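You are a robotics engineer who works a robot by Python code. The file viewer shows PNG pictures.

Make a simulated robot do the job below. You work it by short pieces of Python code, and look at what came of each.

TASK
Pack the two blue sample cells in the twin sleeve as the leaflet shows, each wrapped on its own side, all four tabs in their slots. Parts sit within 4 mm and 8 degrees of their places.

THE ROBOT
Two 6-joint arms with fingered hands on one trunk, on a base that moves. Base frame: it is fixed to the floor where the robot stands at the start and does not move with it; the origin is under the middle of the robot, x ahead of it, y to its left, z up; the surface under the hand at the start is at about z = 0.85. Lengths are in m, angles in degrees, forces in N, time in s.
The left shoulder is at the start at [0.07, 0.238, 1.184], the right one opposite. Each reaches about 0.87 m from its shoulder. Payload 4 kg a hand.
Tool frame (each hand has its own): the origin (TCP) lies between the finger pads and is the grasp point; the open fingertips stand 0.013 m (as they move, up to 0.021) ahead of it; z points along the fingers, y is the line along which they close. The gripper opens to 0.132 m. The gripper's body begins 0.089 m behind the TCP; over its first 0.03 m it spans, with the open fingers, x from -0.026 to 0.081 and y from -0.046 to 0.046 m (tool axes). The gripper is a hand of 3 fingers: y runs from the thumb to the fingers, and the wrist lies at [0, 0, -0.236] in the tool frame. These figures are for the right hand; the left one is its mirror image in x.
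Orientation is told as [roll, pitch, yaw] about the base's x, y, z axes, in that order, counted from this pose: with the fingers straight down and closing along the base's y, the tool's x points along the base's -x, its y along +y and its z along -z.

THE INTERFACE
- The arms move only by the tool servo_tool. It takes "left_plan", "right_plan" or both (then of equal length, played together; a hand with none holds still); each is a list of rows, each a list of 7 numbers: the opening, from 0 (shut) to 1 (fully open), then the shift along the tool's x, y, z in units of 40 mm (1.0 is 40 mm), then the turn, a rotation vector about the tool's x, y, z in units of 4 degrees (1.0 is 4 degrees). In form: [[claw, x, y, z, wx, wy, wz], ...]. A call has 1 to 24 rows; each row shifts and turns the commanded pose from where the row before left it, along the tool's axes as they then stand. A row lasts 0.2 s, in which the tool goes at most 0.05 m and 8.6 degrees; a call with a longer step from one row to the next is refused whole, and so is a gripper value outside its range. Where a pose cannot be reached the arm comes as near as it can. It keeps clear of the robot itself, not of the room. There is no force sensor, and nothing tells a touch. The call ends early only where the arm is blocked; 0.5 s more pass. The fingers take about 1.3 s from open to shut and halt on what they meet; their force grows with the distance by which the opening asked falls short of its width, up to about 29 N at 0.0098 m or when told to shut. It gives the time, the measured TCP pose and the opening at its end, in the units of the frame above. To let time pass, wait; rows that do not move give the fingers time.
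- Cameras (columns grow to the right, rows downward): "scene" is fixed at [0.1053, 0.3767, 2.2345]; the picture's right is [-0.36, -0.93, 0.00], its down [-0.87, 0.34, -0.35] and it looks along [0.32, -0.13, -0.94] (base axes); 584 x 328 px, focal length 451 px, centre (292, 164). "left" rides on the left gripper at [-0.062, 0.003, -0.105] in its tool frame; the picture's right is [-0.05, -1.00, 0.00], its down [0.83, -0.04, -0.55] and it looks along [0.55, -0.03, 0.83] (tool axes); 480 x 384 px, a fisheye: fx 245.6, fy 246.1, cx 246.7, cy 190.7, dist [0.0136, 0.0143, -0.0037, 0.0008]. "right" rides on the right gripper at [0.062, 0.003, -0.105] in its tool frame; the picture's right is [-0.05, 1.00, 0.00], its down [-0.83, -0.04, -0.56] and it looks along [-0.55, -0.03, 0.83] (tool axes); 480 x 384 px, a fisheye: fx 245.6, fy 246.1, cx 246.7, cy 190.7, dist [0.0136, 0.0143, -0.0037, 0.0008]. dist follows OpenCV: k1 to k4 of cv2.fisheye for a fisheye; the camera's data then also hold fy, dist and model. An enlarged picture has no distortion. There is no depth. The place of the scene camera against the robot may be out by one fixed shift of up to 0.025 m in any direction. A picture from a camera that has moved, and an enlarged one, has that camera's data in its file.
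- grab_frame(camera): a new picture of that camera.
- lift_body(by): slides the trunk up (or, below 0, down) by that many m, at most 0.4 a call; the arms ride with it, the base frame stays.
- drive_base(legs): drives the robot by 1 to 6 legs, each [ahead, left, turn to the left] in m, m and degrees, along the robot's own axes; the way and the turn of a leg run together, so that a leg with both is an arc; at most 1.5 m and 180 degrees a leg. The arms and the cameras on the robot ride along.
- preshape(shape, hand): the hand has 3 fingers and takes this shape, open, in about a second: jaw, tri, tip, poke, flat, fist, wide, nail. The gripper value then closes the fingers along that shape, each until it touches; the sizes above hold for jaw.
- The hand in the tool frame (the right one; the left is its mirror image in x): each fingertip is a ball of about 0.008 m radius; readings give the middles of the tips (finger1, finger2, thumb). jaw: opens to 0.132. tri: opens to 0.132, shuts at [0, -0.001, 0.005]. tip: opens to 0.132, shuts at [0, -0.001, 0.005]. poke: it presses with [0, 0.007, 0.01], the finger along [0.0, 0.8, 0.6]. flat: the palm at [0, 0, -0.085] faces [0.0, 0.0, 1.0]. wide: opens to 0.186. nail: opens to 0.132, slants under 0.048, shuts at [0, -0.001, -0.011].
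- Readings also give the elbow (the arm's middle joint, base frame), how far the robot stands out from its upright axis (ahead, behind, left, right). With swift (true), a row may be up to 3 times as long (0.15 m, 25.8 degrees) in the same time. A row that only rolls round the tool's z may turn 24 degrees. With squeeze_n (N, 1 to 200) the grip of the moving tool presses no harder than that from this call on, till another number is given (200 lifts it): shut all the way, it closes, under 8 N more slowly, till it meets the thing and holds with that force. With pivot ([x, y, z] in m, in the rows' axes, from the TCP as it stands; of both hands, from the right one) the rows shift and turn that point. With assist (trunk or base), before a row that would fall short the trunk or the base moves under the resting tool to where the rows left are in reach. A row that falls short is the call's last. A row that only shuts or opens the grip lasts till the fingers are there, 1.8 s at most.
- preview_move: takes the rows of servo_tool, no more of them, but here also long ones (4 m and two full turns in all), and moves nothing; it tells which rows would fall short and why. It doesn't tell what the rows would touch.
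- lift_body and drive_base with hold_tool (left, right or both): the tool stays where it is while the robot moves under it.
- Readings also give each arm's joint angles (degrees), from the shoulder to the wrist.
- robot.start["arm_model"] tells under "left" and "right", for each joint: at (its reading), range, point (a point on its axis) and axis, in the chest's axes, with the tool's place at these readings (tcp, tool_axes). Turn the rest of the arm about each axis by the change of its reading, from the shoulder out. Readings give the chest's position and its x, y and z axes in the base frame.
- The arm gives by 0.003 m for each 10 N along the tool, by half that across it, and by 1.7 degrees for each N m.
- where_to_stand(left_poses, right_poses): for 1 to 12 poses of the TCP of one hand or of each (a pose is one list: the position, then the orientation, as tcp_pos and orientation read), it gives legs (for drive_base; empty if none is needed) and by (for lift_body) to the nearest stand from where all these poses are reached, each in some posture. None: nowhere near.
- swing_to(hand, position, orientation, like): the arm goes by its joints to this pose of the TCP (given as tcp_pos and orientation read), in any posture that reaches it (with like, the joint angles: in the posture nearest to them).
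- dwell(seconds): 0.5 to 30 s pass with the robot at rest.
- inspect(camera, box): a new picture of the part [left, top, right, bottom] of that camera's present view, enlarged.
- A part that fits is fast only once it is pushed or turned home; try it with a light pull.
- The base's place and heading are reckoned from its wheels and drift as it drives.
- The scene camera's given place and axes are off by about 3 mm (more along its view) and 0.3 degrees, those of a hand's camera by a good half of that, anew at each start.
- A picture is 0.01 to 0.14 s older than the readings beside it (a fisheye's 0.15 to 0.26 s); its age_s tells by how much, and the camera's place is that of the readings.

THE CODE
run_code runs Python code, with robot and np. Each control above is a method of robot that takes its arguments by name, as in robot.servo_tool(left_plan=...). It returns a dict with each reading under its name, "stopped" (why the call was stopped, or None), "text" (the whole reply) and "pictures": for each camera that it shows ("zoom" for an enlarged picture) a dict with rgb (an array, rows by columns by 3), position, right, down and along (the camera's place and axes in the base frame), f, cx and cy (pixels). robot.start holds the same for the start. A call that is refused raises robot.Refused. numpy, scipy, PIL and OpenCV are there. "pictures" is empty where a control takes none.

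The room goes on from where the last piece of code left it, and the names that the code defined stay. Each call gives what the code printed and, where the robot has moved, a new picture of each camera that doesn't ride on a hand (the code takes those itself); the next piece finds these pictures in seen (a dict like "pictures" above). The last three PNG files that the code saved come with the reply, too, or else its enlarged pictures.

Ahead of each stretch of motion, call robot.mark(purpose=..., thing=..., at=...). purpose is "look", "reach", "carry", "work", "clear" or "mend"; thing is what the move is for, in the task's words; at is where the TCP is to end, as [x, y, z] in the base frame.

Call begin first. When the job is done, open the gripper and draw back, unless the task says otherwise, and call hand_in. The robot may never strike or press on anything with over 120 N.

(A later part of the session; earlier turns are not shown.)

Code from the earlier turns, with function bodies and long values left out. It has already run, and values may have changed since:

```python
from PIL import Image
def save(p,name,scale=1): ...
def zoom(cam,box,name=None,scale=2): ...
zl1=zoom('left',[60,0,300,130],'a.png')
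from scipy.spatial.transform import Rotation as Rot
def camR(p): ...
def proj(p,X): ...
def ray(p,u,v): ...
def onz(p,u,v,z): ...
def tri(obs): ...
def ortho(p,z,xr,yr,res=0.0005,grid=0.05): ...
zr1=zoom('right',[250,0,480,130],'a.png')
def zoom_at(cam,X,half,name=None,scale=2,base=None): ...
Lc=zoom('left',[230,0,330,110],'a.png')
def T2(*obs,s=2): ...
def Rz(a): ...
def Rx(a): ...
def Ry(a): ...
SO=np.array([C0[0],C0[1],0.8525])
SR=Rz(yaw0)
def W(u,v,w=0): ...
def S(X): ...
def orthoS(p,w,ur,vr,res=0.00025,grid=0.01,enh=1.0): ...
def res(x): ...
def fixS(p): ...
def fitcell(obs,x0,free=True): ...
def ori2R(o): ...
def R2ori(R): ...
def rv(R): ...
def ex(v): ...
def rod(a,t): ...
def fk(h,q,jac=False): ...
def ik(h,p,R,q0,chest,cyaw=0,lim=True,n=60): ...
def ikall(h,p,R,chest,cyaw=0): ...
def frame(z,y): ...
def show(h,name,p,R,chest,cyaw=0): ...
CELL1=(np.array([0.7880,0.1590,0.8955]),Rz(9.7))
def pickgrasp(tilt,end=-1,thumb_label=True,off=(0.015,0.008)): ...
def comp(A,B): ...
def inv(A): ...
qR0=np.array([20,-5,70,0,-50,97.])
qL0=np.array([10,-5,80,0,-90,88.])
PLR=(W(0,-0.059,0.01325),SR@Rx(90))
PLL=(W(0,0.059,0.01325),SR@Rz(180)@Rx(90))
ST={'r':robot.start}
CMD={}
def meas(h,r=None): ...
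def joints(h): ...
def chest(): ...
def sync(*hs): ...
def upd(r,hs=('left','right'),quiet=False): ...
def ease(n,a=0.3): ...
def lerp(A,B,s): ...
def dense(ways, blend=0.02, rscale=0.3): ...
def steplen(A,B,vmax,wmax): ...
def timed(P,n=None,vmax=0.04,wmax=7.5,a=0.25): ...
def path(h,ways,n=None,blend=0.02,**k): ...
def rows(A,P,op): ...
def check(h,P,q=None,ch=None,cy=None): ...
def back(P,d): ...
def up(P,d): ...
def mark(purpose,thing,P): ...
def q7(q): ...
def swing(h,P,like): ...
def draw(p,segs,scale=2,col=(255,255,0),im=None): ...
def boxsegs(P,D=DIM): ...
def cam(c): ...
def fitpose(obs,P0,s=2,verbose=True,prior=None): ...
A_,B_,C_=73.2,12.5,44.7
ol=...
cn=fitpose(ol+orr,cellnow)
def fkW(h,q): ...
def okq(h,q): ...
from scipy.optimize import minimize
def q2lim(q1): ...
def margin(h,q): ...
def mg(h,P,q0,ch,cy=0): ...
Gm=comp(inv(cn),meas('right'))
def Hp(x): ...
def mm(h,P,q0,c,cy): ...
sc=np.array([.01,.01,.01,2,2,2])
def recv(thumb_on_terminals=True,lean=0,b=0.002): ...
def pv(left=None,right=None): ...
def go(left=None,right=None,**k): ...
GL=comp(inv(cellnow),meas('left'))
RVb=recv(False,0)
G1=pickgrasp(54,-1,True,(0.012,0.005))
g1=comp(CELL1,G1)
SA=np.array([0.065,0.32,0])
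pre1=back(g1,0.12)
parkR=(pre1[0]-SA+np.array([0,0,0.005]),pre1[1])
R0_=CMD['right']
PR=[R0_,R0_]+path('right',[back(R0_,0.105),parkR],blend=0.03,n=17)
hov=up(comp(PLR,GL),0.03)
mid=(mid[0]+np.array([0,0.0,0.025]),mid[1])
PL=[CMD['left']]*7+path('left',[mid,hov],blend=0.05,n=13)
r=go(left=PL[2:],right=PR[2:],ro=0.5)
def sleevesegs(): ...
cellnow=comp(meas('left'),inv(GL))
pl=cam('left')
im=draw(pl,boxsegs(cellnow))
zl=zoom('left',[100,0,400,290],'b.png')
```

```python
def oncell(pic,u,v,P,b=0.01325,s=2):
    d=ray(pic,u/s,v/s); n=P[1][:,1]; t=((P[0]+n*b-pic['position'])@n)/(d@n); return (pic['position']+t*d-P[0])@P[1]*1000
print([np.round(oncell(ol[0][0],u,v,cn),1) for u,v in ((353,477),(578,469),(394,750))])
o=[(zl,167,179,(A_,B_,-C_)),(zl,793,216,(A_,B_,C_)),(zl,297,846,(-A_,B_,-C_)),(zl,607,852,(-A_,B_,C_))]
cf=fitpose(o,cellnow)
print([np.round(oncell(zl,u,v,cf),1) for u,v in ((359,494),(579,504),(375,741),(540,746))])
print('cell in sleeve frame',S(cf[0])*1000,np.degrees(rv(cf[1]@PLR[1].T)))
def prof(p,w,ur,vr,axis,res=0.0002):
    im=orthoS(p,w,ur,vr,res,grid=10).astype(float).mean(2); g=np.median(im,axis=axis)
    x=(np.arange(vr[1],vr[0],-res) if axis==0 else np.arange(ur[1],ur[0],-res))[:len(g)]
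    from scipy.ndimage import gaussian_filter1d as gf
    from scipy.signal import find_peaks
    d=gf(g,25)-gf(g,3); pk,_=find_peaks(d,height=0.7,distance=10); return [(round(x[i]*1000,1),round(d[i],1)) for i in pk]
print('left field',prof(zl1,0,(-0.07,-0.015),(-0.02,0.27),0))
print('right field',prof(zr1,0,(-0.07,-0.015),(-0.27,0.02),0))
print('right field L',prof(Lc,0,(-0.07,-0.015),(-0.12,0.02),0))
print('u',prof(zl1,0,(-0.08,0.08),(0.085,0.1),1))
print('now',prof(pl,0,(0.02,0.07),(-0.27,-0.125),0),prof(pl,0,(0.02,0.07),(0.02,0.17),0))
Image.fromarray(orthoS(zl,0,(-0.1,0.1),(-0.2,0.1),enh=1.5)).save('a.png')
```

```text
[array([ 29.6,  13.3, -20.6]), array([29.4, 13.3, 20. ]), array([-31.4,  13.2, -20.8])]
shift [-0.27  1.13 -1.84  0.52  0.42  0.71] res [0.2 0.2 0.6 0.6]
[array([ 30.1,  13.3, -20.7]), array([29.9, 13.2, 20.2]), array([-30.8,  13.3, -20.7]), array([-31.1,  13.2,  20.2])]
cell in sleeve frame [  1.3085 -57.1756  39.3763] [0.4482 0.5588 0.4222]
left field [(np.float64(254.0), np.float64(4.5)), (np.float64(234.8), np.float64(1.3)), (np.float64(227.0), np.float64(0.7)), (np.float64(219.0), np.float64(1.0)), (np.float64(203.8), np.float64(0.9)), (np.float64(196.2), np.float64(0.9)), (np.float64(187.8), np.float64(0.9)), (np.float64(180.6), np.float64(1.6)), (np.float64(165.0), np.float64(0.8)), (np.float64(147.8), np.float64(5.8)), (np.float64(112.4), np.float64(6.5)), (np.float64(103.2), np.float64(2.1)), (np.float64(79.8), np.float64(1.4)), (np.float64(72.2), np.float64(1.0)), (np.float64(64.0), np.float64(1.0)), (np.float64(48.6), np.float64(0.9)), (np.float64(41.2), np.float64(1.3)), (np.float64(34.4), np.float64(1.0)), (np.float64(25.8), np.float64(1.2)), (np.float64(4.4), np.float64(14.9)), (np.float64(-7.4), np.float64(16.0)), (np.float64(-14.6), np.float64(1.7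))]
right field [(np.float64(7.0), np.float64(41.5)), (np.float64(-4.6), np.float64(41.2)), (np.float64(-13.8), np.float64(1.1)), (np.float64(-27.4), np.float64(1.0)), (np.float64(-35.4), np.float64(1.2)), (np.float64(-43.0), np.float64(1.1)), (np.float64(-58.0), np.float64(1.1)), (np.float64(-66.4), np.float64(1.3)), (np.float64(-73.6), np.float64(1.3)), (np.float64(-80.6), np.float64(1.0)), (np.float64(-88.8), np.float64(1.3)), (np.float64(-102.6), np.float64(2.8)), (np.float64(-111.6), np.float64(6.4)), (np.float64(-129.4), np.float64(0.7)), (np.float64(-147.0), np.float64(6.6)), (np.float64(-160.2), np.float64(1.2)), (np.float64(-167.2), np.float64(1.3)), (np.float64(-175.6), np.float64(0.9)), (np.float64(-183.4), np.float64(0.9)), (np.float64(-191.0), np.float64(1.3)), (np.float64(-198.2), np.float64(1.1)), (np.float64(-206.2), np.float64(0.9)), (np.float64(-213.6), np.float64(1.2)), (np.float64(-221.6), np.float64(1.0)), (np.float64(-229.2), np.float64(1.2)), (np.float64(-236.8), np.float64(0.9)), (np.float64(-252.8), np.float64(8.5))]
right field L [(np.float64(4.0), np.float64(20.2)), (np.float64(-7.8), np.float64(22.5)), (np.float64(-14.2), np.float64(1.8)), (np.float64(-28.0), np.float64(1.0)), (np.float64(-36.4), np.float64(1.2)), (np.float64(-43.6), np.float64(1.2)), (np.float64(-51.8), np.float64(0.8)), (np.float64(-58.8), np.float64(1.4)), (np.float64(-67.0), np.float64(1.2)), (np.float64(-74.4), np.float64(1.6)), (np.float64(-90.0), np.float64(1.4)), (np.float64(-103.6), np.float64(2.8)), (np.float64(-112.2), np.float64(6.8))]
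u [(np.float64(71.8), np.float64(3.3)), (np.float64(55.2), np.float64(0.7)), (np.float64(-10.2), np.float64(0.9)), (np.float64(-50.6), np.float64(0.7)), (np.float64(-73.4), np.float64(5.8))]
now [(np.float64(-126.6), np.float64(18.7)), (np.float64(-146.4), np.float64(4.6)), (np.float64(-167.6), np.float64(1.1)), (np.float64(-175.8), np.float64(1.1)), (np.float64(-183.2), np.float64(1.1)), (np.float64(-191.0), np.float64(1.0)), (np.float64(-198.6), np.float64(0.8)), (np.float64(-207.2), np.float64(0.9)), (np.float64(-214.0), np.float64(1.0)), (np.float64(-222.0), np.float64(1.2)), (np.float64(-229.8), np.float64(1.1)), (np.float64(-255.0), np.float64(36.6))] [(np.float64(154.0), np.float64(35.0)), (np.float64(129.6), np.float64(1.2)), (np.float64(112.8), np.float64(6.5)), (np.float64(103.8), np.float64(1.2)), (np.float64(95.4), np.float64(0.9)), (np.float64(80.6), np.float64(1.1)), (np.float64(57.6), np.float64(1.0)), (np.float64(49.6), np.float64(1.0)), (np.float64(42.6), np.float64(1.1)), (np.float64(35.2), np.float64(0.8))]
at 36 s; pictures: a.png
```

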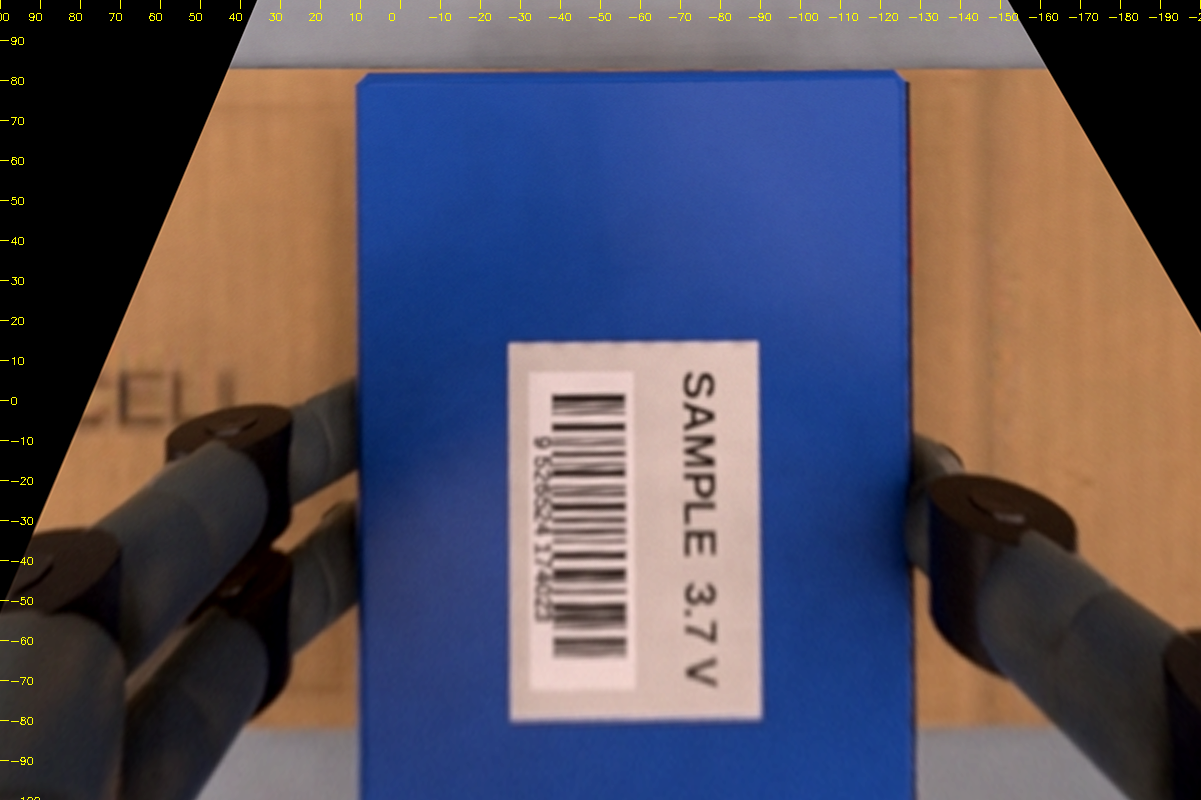

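```python
def corr(h,cur,want):
    # move the commanded pose by the rigid motion that takes cur to want
    dR=want[1]@cur[1].T; p,R=CMD[h]; return want[0]+dR@(p-cur[0]),dR@R
want=(W(0.0005,-0.0576,0.01325-0.0012),PLR[1])
tg=corr('left',cf,want)
mark('carry','near blue sample cell',tg)
r=go(left=path('left',[tg],n=6))
zl2_=zoom('left',[100,0,400,290],'a.png')
zs=zoom_at('scene',want[0],50,'b.png')
print(r['left_fingertips'])
```

```text
t 38.4 stopped: None chest [0.0038, -0.0002, 1.4348]
  left [0.4659 0.2664 0.8719] [-0.5, -0.5, -4.7] w 0.0816 err mm [ 1.9 -0.  -1.9] deg [ 0.1  0.  -0.3] q [  8.   4.  85.   5. -92.  85.]
[[-0.0121, 0.0502, 0.0051], [0.0123, 0.0494, 0.0049], [-0.0001, -0.0526, 0.0042]]
at 38 s; pictures: scene, a.png, b.png
```

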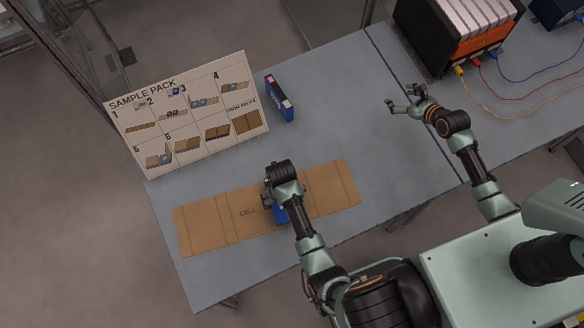

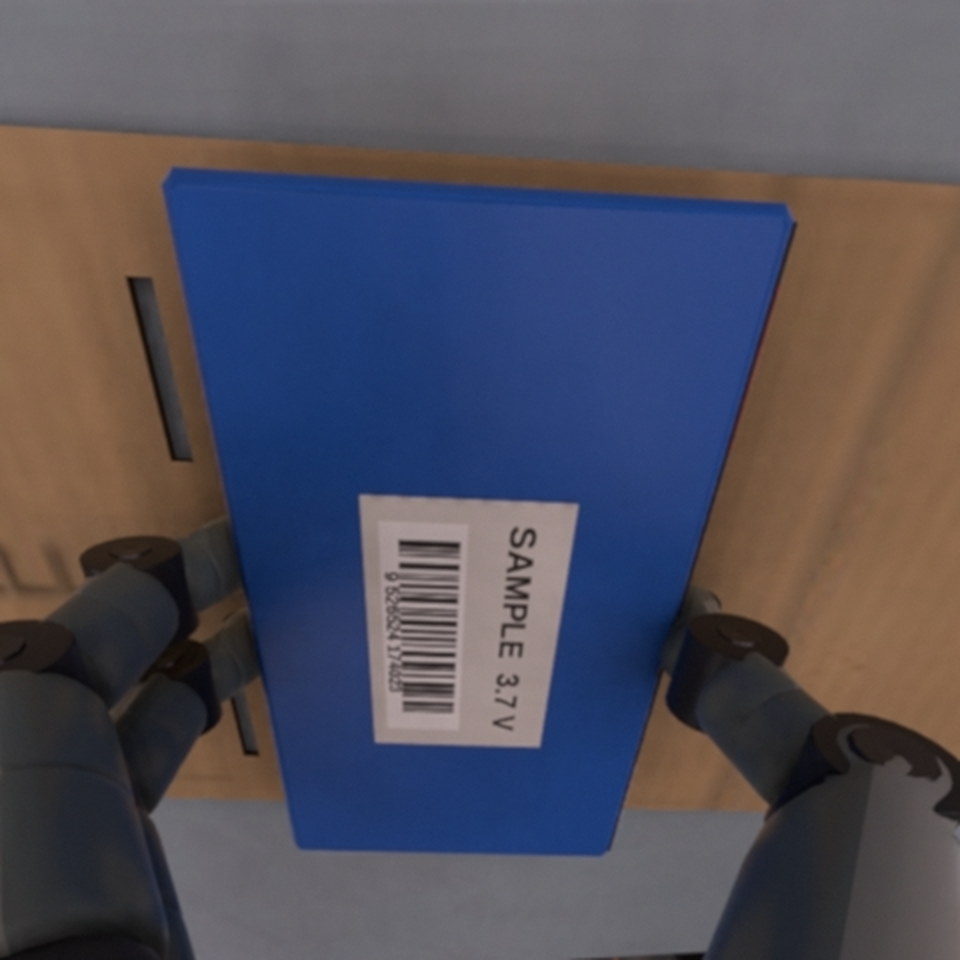

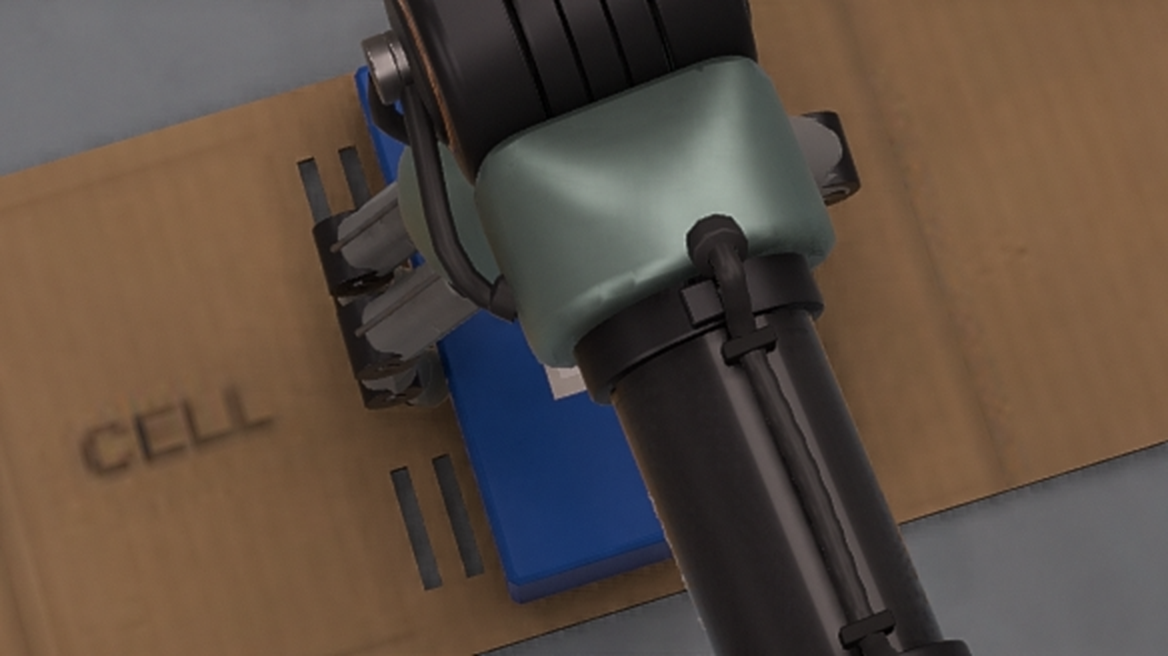

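```python
z=zl2_
os_=[(z,126,277,(62.1,8.2,0)),(z,151,277,(62.1,3.5,0)),(z,171,460,(28.2,8.2,0)),(z,192,461,(28.2,3.5,0)),(z,243,754,(-62.1,8.2,0)),(z,258,754,(-62.1,3.5,0))]
sf=fitpose(os_,(SO,SR),prior=[0,0,0,5,5,0])
o=[(z,167,179,(A_,B_,-C_)),(z,793,216,(A_,B_,C_)),(z,297,848,(-A_,B_,-C_)),(z,607,854,(-A_,B_,C_))]
cf=fitpose(o,want)
print('cell in sleeve',(cf[0]-sf[0])@sf[1]*1000,np.degrees(rv(cf[1]@(sf[1]@Rx(90)).T)))
for u,v in ((0,125),(960,185),(170,799),(760,811)): print(S(onz(z,u/2,v/2,sf[0][2]))*1000)
```

```text
shift [-1.28  0.71  1.    0.   -0.   -0.16] res [0.1 0.1 0.  0.  0.1 0.1]
shift [-1.55 -0.72  2.64  0.2   0.22  0.03] res [0.1 0.2 0.4 0.4]
cell in sleeve [  0.5031 -59.0489  13.6844] [0.1994 0.2245 0.1891]
[81.1021 23.5442  1.0021]
[  80.9296 -143.7388    1.0021]
[-85.3442  37.3914   1.0021]
[ -83.9403 -165.3188    1.0021]
at 38 s; pictures: none, as the robot has not moved
```

```python
c,cy=chest()
G1s=comp((np.zeros(3),Ry(3.0)),G1)
print('first grasp after sag',Gm[0],Gm[1][:,2],'planned',G1s[0],G1s[1][:,2])
qLb=np.array([18,-5,80,24,-72,-35.]); qRb=np.array([42,-10,28,58,-67,52.])
x0=np.array([0.6165,0.0881,0.99,52.5,9.4,53.3])
def cost(z):
    x=x0+z*sc; H=Hp(x); a,_=mm('right',comp(H,G1s),qRb,c,cy); hl=comp(H,RVb); b,_=mm('left',hl,qLb,c,cy); b2,_=mm('left',back(hl,0.05),qLb,c,cy)
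    return sum(max(0,4-m)**2 for m in (a,b,b2))+0.004*z@z+1e6*max(0,0.995-x[2])**2+1e5*max(0,x[0]-0.62)**2
so=minimize(cost,np.zeros(6),method='Nelder-Mead',options=dict(maxfev=700,initial_simplex=np.vstack([np.zeros(6),1.5*np.eye(6)]))); xh=x0+so.x*sc; print(xh,so.fun)
H1rel=Hp(xh); hl=comp(H1rel,RVb); print(mg('right',comp(H1rel,G1s),qRb,c,cy),mg('left',hl,qLb,c,cy),mg('left',back(hl,0.09),qLb,c,cy))
for bx,by in ((-0.03,0.17),(-0.03,0.19),(-0.05,0.19),(-0.03,0.21)):
    cc=np.array([bx+0.004,by,1.435]); print(bx,by,[mg('left',P,qL0,cc) for P in (comp(PLL,RVb),up(comp(PLL,RVb),0.05))])
```

```text
first grasp after sag [-0.016   0.0008  0.0063] [ 0.823  -0.015  -0.5678] planned [-0.0117  0.      0.0056] [ 0.7771  0.     -0.6293]
[ 0.6171  0.0886  0.995  51.8349  9.9937 53.337 ] 0.0018330546772664614
(np.float64(4.0), array([ 47., -11.,  26.,  54., -72.,  56.])) (np.float64(4.0), array([ 19.,  -5.,  84.,  25., -76., -33.])) (np.float64(11.3), array([ 15.,   2., 102.,  31., -89., -26.]))
-0.03 0.17 [(np.float64(5.8), array([ 16.,  -3.,  74.,  -3., -90.,  87.])), (np.float64(5.4), array([ 16.,  -3.,  83.,  -3., -99.,  86.]))]
-0.03 0.19 [(np.float64(3.1), array([ 16.,  -6.,  74.,  -5., -90.,  87.])), (np.float64(2.5), array([ 16.,  -6.,  83.,  -6., -99.,  87.]))]
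-0.05 0.19 [(np.float64(3.3), array([ 20.,  -5.,  68.,  -5., -89.,  88.])), (np.float64(2.7), array([ 20.,  -6.,  78.,  -6., -98.,  87.]))]
-0.03 0.21 [(np.float64(0.6), array([ 16.,  -8.,  73.,  -8., -90.,  88.])), (np.float64(-0.4), array([ 16.,  -9.,  82.,  -9., -99.,  87.]))]
at 38 s; pictures: none, as the robot has not moved
```

```python
SB=np.array([-0.03,0.175,0])
parkL=back(hl,0.10); L0=CMD['left']
PL=path('left',[up(L0,0.06),parkL],blend=0.03,n=19)
check('left',PL)
if pv(left=PL):
    mark('clear','near blue sample cell',parkL)
    r=go(left=[L0],lo=0.80)
    r=go(left=PL,lo=np.interp(np.arange(19),[0,5,18],[0.8,0.8,0.92]))
    zs=zoom_at('scene',W(0,-0.03),48,'a.png')
    pl=cam('left'); save(pl,'b.png',2)
```

```text
left n 19 min margin 9 at 9 [  6.  -1. 109.   7. -93.  30.] end [ 15.   3. 103.  32. -90. -25.] max dq 8.0 err 0.0000
left every row is in reach
t 40.6 stopped: None chest [0.0033, -0.0005, 1.4348]
  left [0.4633 0.2654 0.874 ] [-0.6, -0.5, -4.7] w 0.1047 err mm [-0.7 -1.   0.2] deg [ 0.   0.  -0.3] q [  8.   5.  85.   5. -93.  85.]
Traceback (most recent call last):
  File "code40", line 9, in <module>
    r=go(left=PL,lo=np.interp(np.arange(19),[0,5,18],[0.8,0.8,0.92]))
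  File "code30", line 15, in go
    r=_go(left=left,right=right,**k)
  File "code18", line 71, in go
    r=robot.servo_tool(**{h+'_plan':RW[h][0][a:b] for h in RW},**kw)
Refused: row 5 steps farther than a row can; nothing moved
at 41 s; pictures: scene
```

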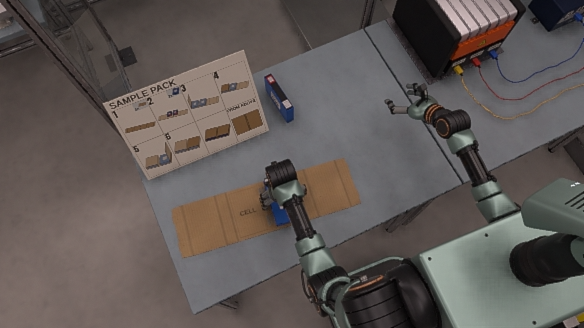

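```python
PL=path('left',[up(L0,0.06),parkL],blend=0.03,wmax=8.2,vmax=0.045,a=0.18); n=len(PL); print(n)
r=go(left=PL,lo=np.interp(np.arange(n),[0,5,n-1],[0.8,0.8,0.92]))
zs=zoom_at('scene',W(0,-0.03),48,'a.png')
pl=cam('left'); save(pl,'b.png',2)
```

```text
20
t 44.9 stopped: None chest [0.0036, -0.0006, 1.4348]
  left [0.5729 0.1384 1.0782] [37.9, -10.2, -126.7] w 0.1208 err mm [ 0.1 -1.4  0.3] deg [-0.   0.3 -0.1] q [ 15.   3. 104.  32. -91. -25.]
at 45 s; pictures: scene, a.png, b.png
```

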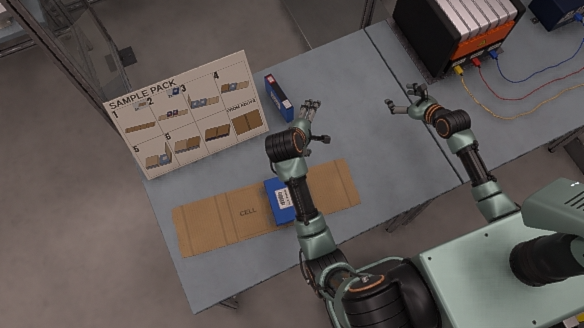

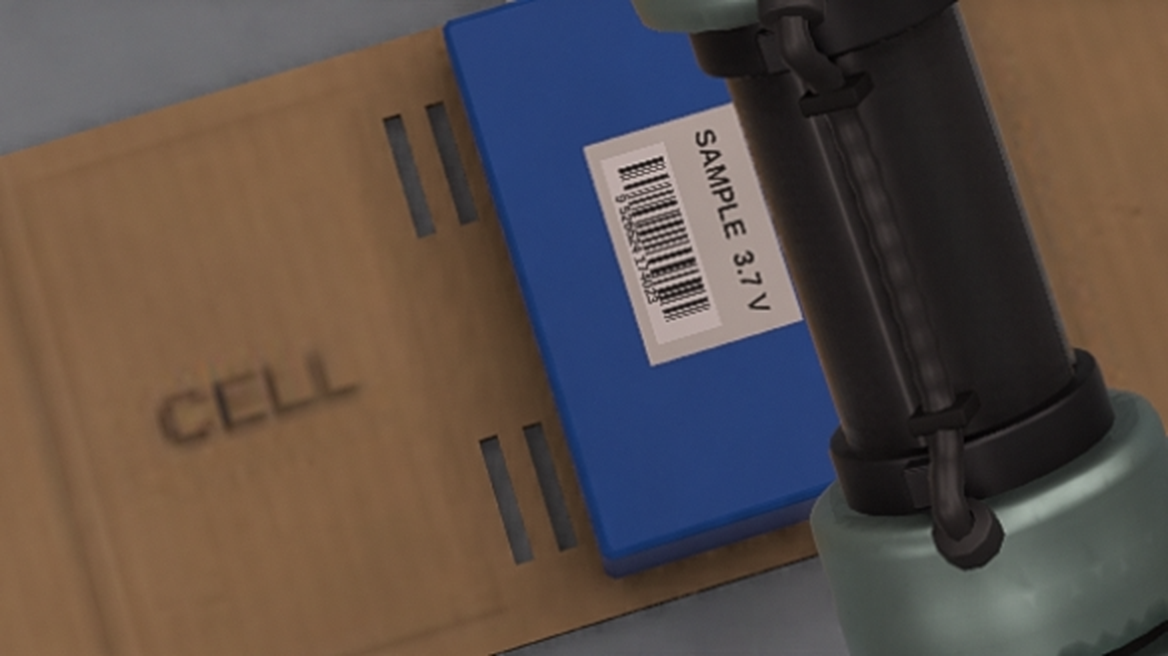

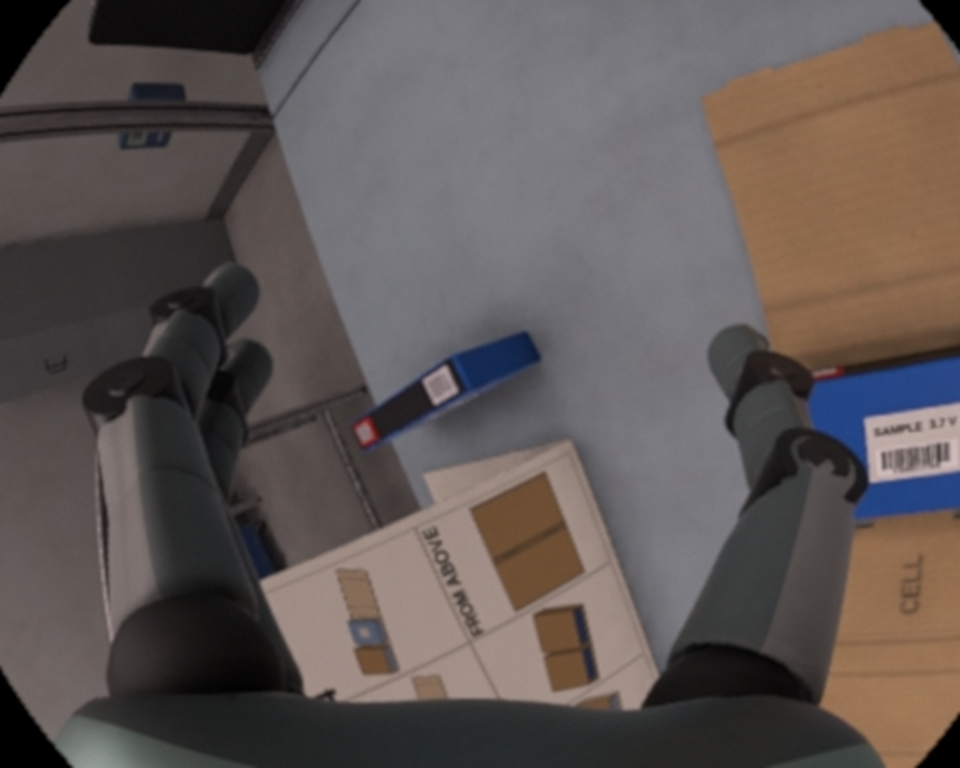

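```python
def drive_to(x,y,hd=0.0,**k):
    bx,by,bh=ST['r']['robot x, y, heading']; d=Rz(bh).T@np.array([x-bx,y-by,0])
    B0=(np.array([bx,by,0]),Rz(bh))
    r=robot.drive_base(legs=[[float(d[0]),float(d[1]),float(hd-bh)]],**k)
    bx,by,bh=r['robot x, y, heading']; B1=(np.array([bx,by,0]),Rz(bh))
    for h in CMD:
        if k.get('hold_tool') not in (h,'both'): CMD[h]=comp(B1,comp(inv(B0),CMD[h]))
    upd(r); print(r['robot x, y, heading']); return r
mark('reach','far blue sample cell',pre1)
r=drive_to(0.062,0.322,0.1)
z=zoom('right',[160,20,330,230]); Image.fromarray(draw(z,boxsegs(CELL1))).save('a.png'); save(z,'b.png',2)
pl=cam('left'); Image.fromarray(draw(pl,sleevesegs()+boxsegs(CELL1)+boxsegs(PLR))).save('c.png')
```

```text
t 46.9 stopped: None chest [0.0685, 0.3216, 1.4343]
  left [0.6376 0.4582 1.0776] [38.0, -10.4, -126.6] w 0.1209 err mm [-3.4  9.7 -0.3] deg [-0.2  0.4  0.2] q [ 15.   3. 104.  31. -91. -25.]
  right [0.6799 0.1374 0.9771] [0.0, 54.0, -170.3] w 0.0656 err mm [-2.7  8.2  1.1] deg [-0.   0.   0.2] q [  1.  -4.  94.   8. -42.  75.]
[0.0652, 0.3145, -0.1]
at 47 s; pictures: scene, a.png, b.png, c.png
```

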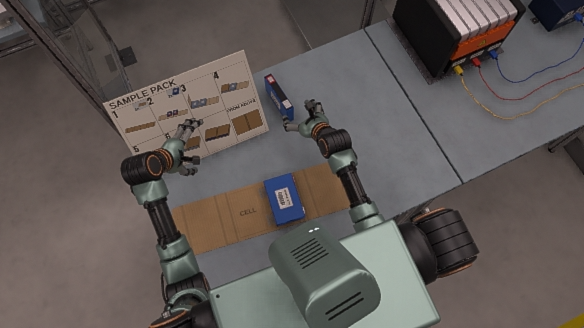

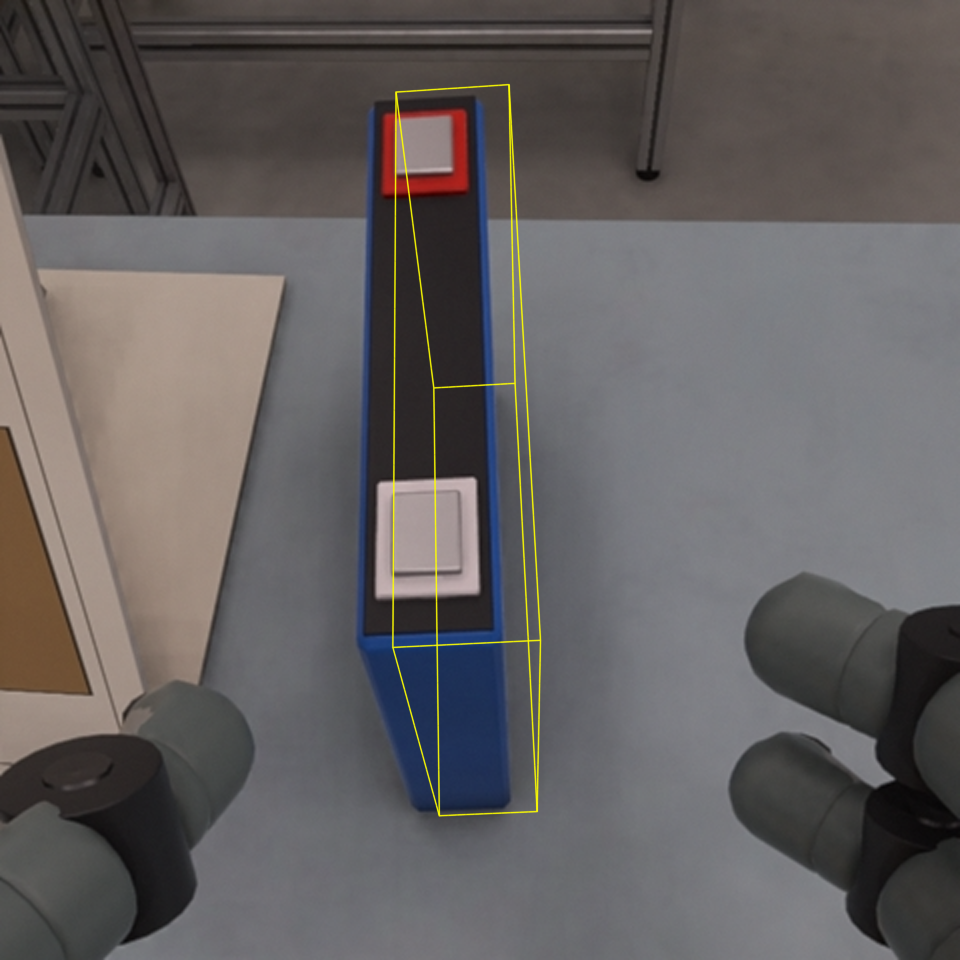

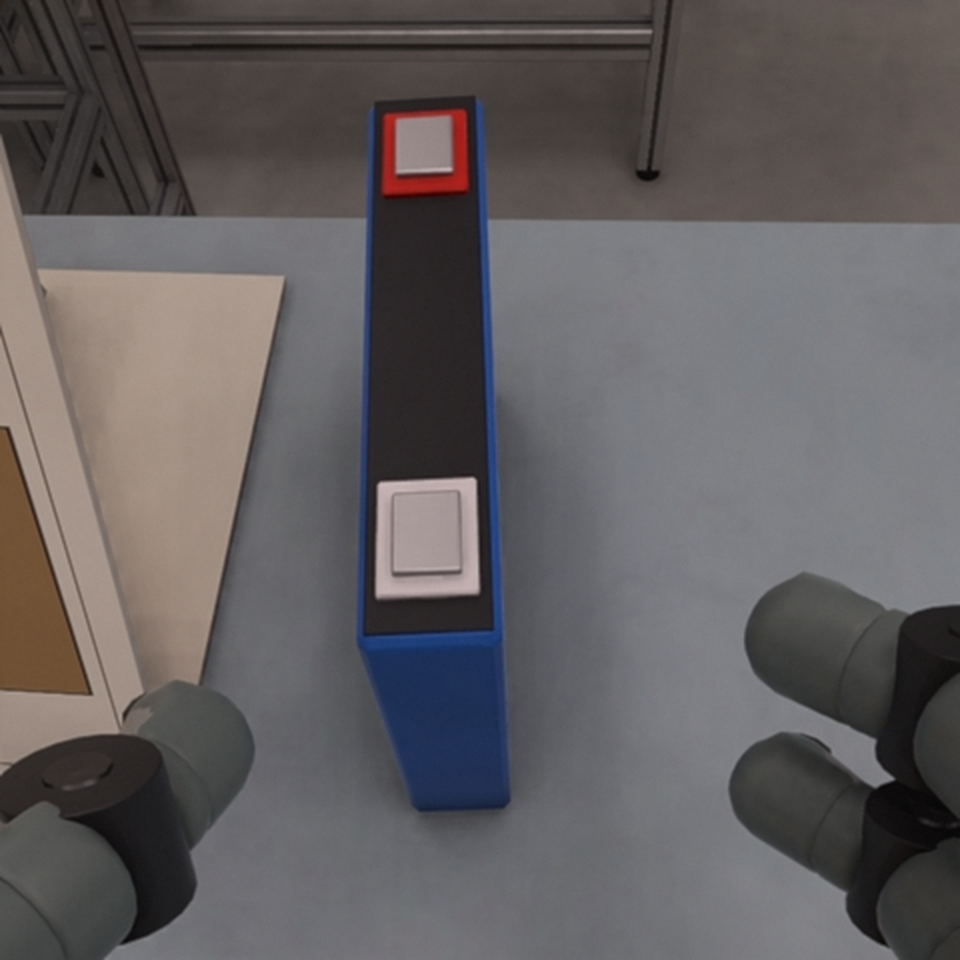

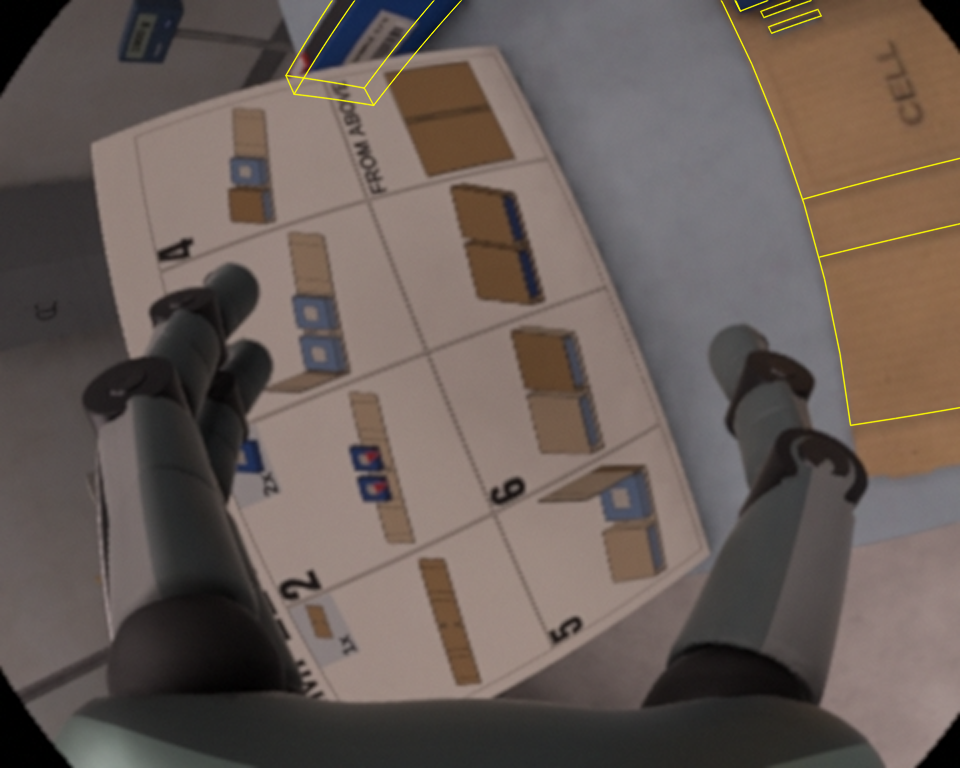

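```python
sync()
o=[(z,375,102,(72.3,11.6,46)),(z,474,96,(72.3,-11.6,46)),(z,365,635,(-72.3,11.6,46)),(z,493,630,(-72.3,-11.6,46)),(z,413,809,(-A_,B_,-C_)),(z,508,806,(-A_,-B_,-C_))]
C1=fitpose(o,CELL1,prior=[0,0,2,5,5,0]); print(C1[0],Rot.from_matrix(C1[1]).as_euler('xyz',degrees=True))
def rot_save(p,name): Image.fromarray(p['rgb']).rotate(-90-15,expand=False,resample=Image.BICUBIC).resize((960,960),Image.LANCZOS).save(name)
rot_save(zoom('left',[160,205,215,260]),'a.png'); rot_save(zoom('left',[125,135,190,200]),'b.png'); rot_save(zoom('left',[265,225,340,300]),'c.png')
```

```text
shift [-0.56  6.9  -0.35  0.03  0.07 -0.15] res [1.1 1.2 0.4 0.3 0.9 0.4]
[0.7874 0.1659 0.8952] [0.0415 0.0658 9.5504]
at 47 s; pictures: a.png, b.png, c.png
```

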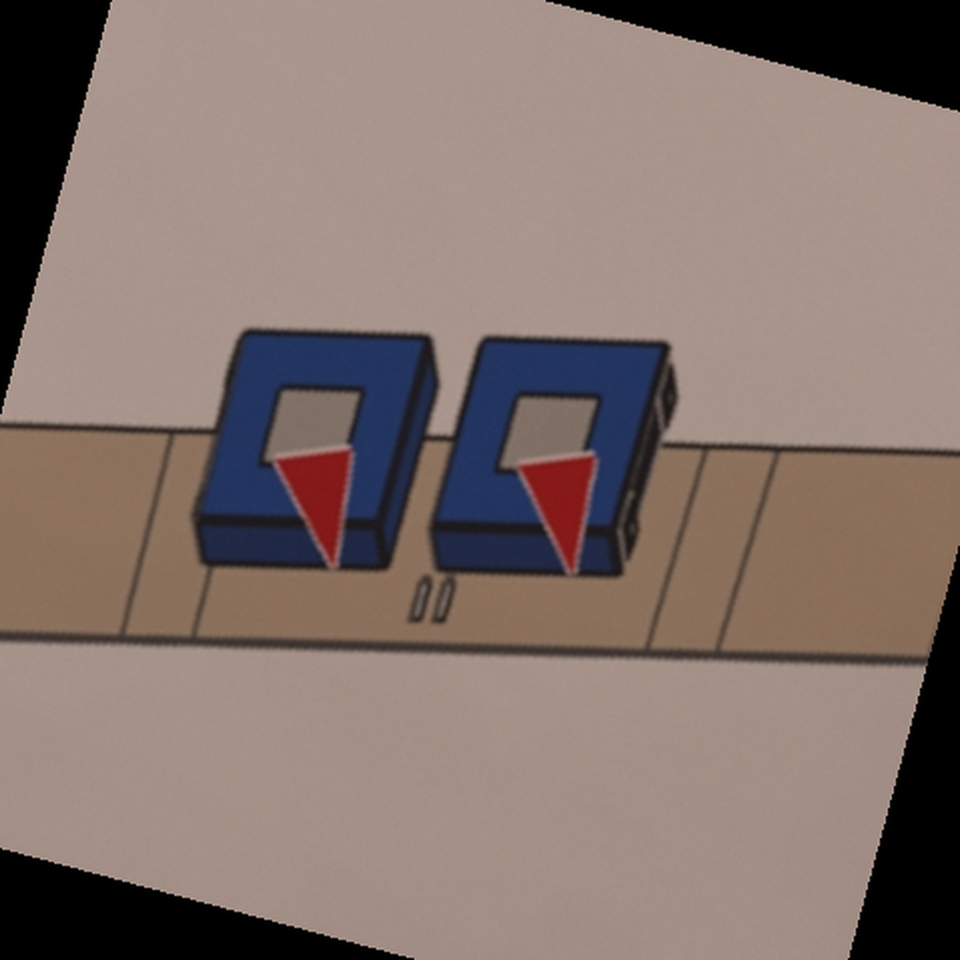

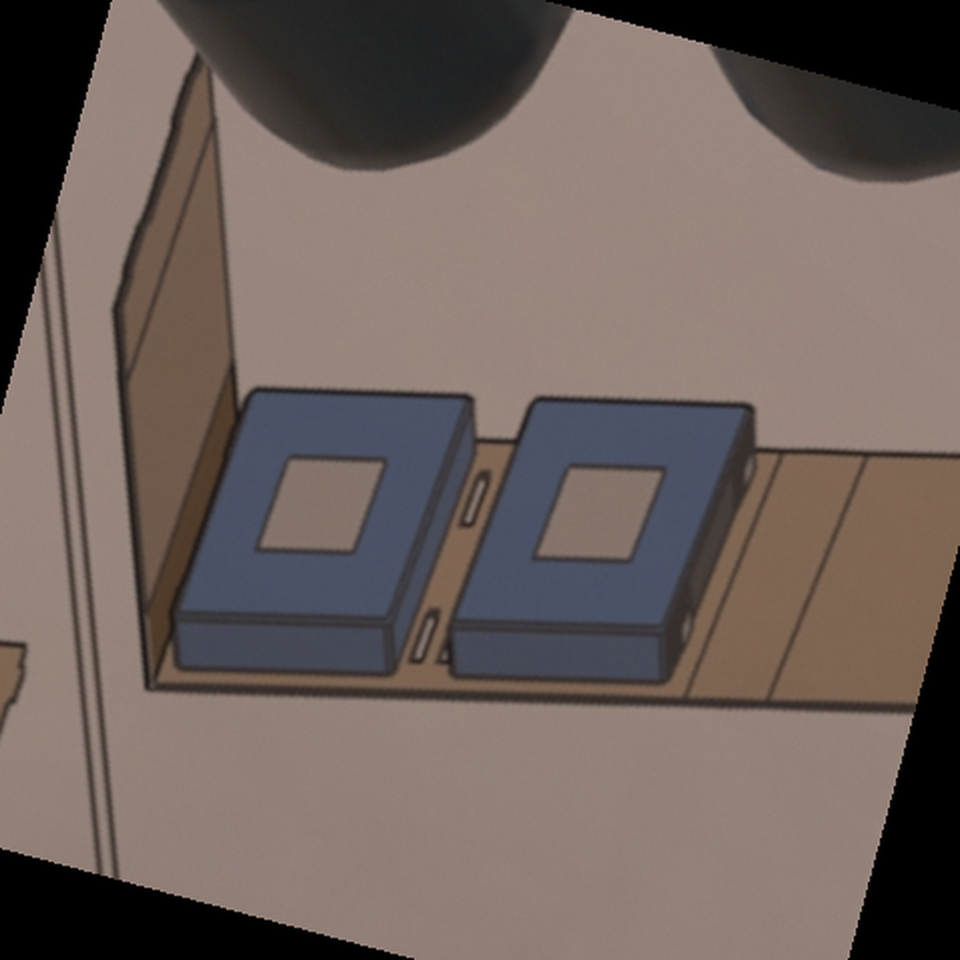

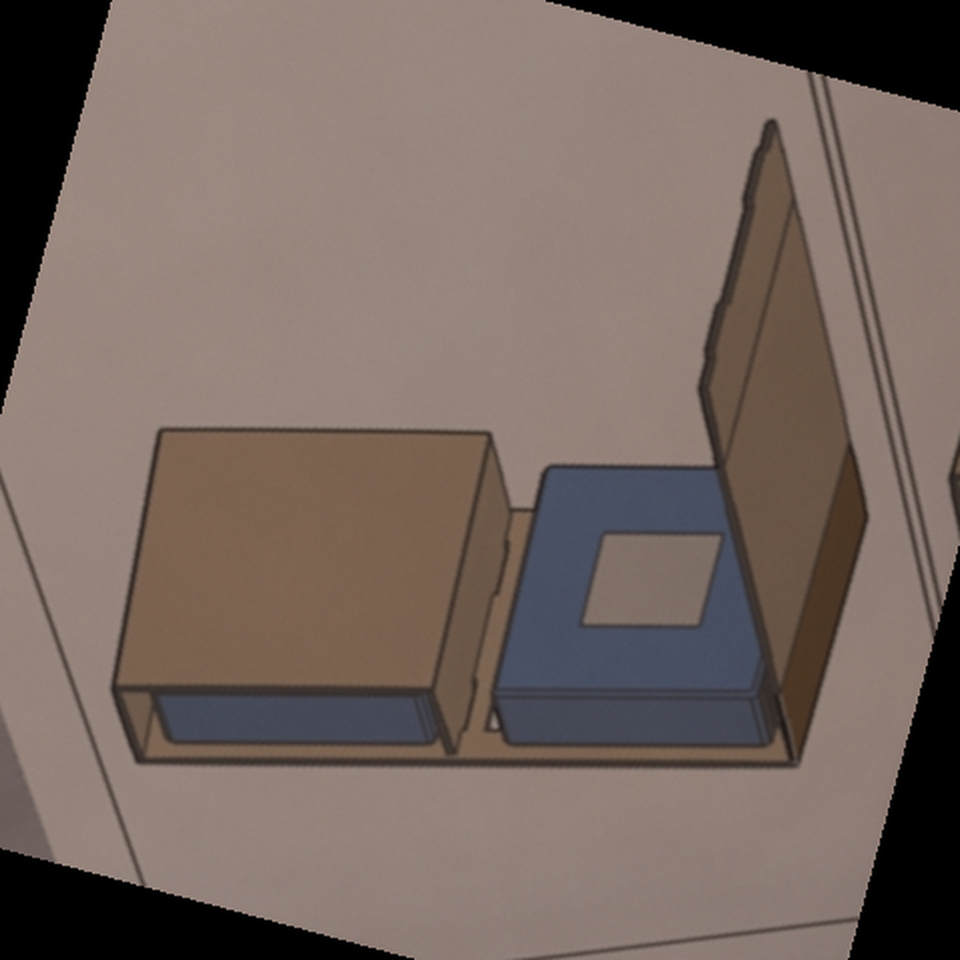

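```python
G1=pickgrasp(53,-1,True,(0.010,0.004)); g1=comp(C1,G1)
P=path('right',[back(g1,0.07),g1],n=7,blend=0.02); check('right',P)
if pv(right=P+[up(g1,0.04)]):
    mark('reach','far blue sample cell',g1)
    r=go(right=P,ro=np.linspace(0.48,0.34,7))
    r=go(right=[g1],ro=0.0); print(r['right_fingertips'])
    z=cam('right'); Image.fromarray(draw(z,boxsegs(C1))).save('a.png')
```

```text
right n 7 min margin 3 at 4 [ 18.  -5.  62.   7. -28.  75.] end [ 25.  -5.  49.   8. -22.  74.] max dq 10.0 err 0.0000
right every row is in reach
t 48.8 stopped: None chest [0.0688, 0.3164, 1.434]
  right [0.7783 0.1631 0.8966] [-0.7, 52.8, -170.8] w 0.0421 err mm [ 0.7 -1.1 -2.6] deg [0.4 0.2 0.2] q [ 25.  -5.  49.   9. -22.  73.]
t 50.3 stopped: None chest [0.0684, 0.3163, 1.4344]
  right [0.7772 0.1623 0.8967] [-0.6, 52.9, -170.7] w 0.0236 err mm [-0.4 -1.9 -2.5] deg [0.3 0.1 0.2] q [ 25.  -5.  49.   9. -22.  73.]
[[0.0127, 0.0227, 0.0052], [-0.0122, 0.0232, 0.0053], [-0.0002, -0.0162, 0.0028]]
at 50 s; pictures: scene, a.png
```

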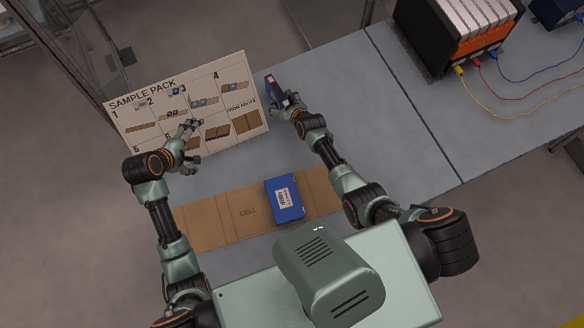

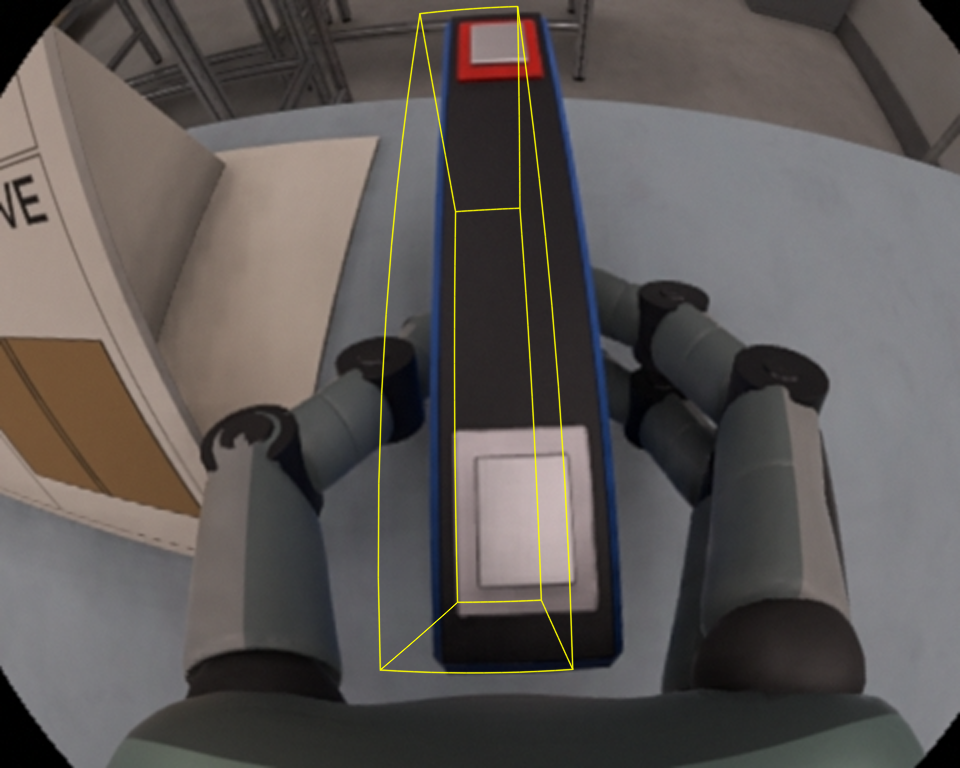

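```python
lift=(g1[0]+np.array([-0.005,-0.008,0.06]),g1[1])
P=path('right',[up(g1,0.03),lift],n=5)
if pv(right=P):
    mark('carry','far blue sample cell',lift)
    r=go(right=P); print(r['right_fingertips'])
    mark('carry','far blue sample cell',(lift[0]+np.array([-0.095,-0.14,0]),))
    r=drive_to(-0.03,0.175,0.0)
    zr=zoom('right',[170,0,330,340],'a.png')
    pl=cam('left'); Image.fromarray(draw(pl,sleevesegs()+boxsegs(PLR))).save('b.png')
```

```text
right every row is in reach
t 51.7 stopped: None chest [0.0712, 0.3163, 1.4351]
  right [0.7738 0.1543 0.9566] [-0.8, 52.6, -170.8] w 0.023 err mm [ 1.2 -1.9 -2.6] deg [0.4 0.4 0.3] q [ 20.  -5.  68.   6. -36.  76.]
[[0.012, 0.0228, 0.0046], [-0.0116, 0.0225, 0.0055], [-0.0004, -0.0145, 0.0029]]
t 53.8 stopped: None chest [-0.0255, 0.1773, 1.4347]
  left [0.5423 0.3161 1.0768] [37.8, -10.2, -126.3] w 0.1209 err mm [-0.4 -5.5 -0.8] deg [0.3 0.  0.2] q [ 15.   3. 104.  31. -91. -24.]
  right [0.6777 0.0166 0.9559] [-0.5, 52.9, -170.5] w 0.023 err mm [-0.6 -3.3 -3.3] deg [0.3 0.1 0.2] q [ 20.  -5.  68.   6. -35.  76.]
[-0.0296, 0.1771, -0.0]
at 54 s; pictures: scene, a.png, b.png
```

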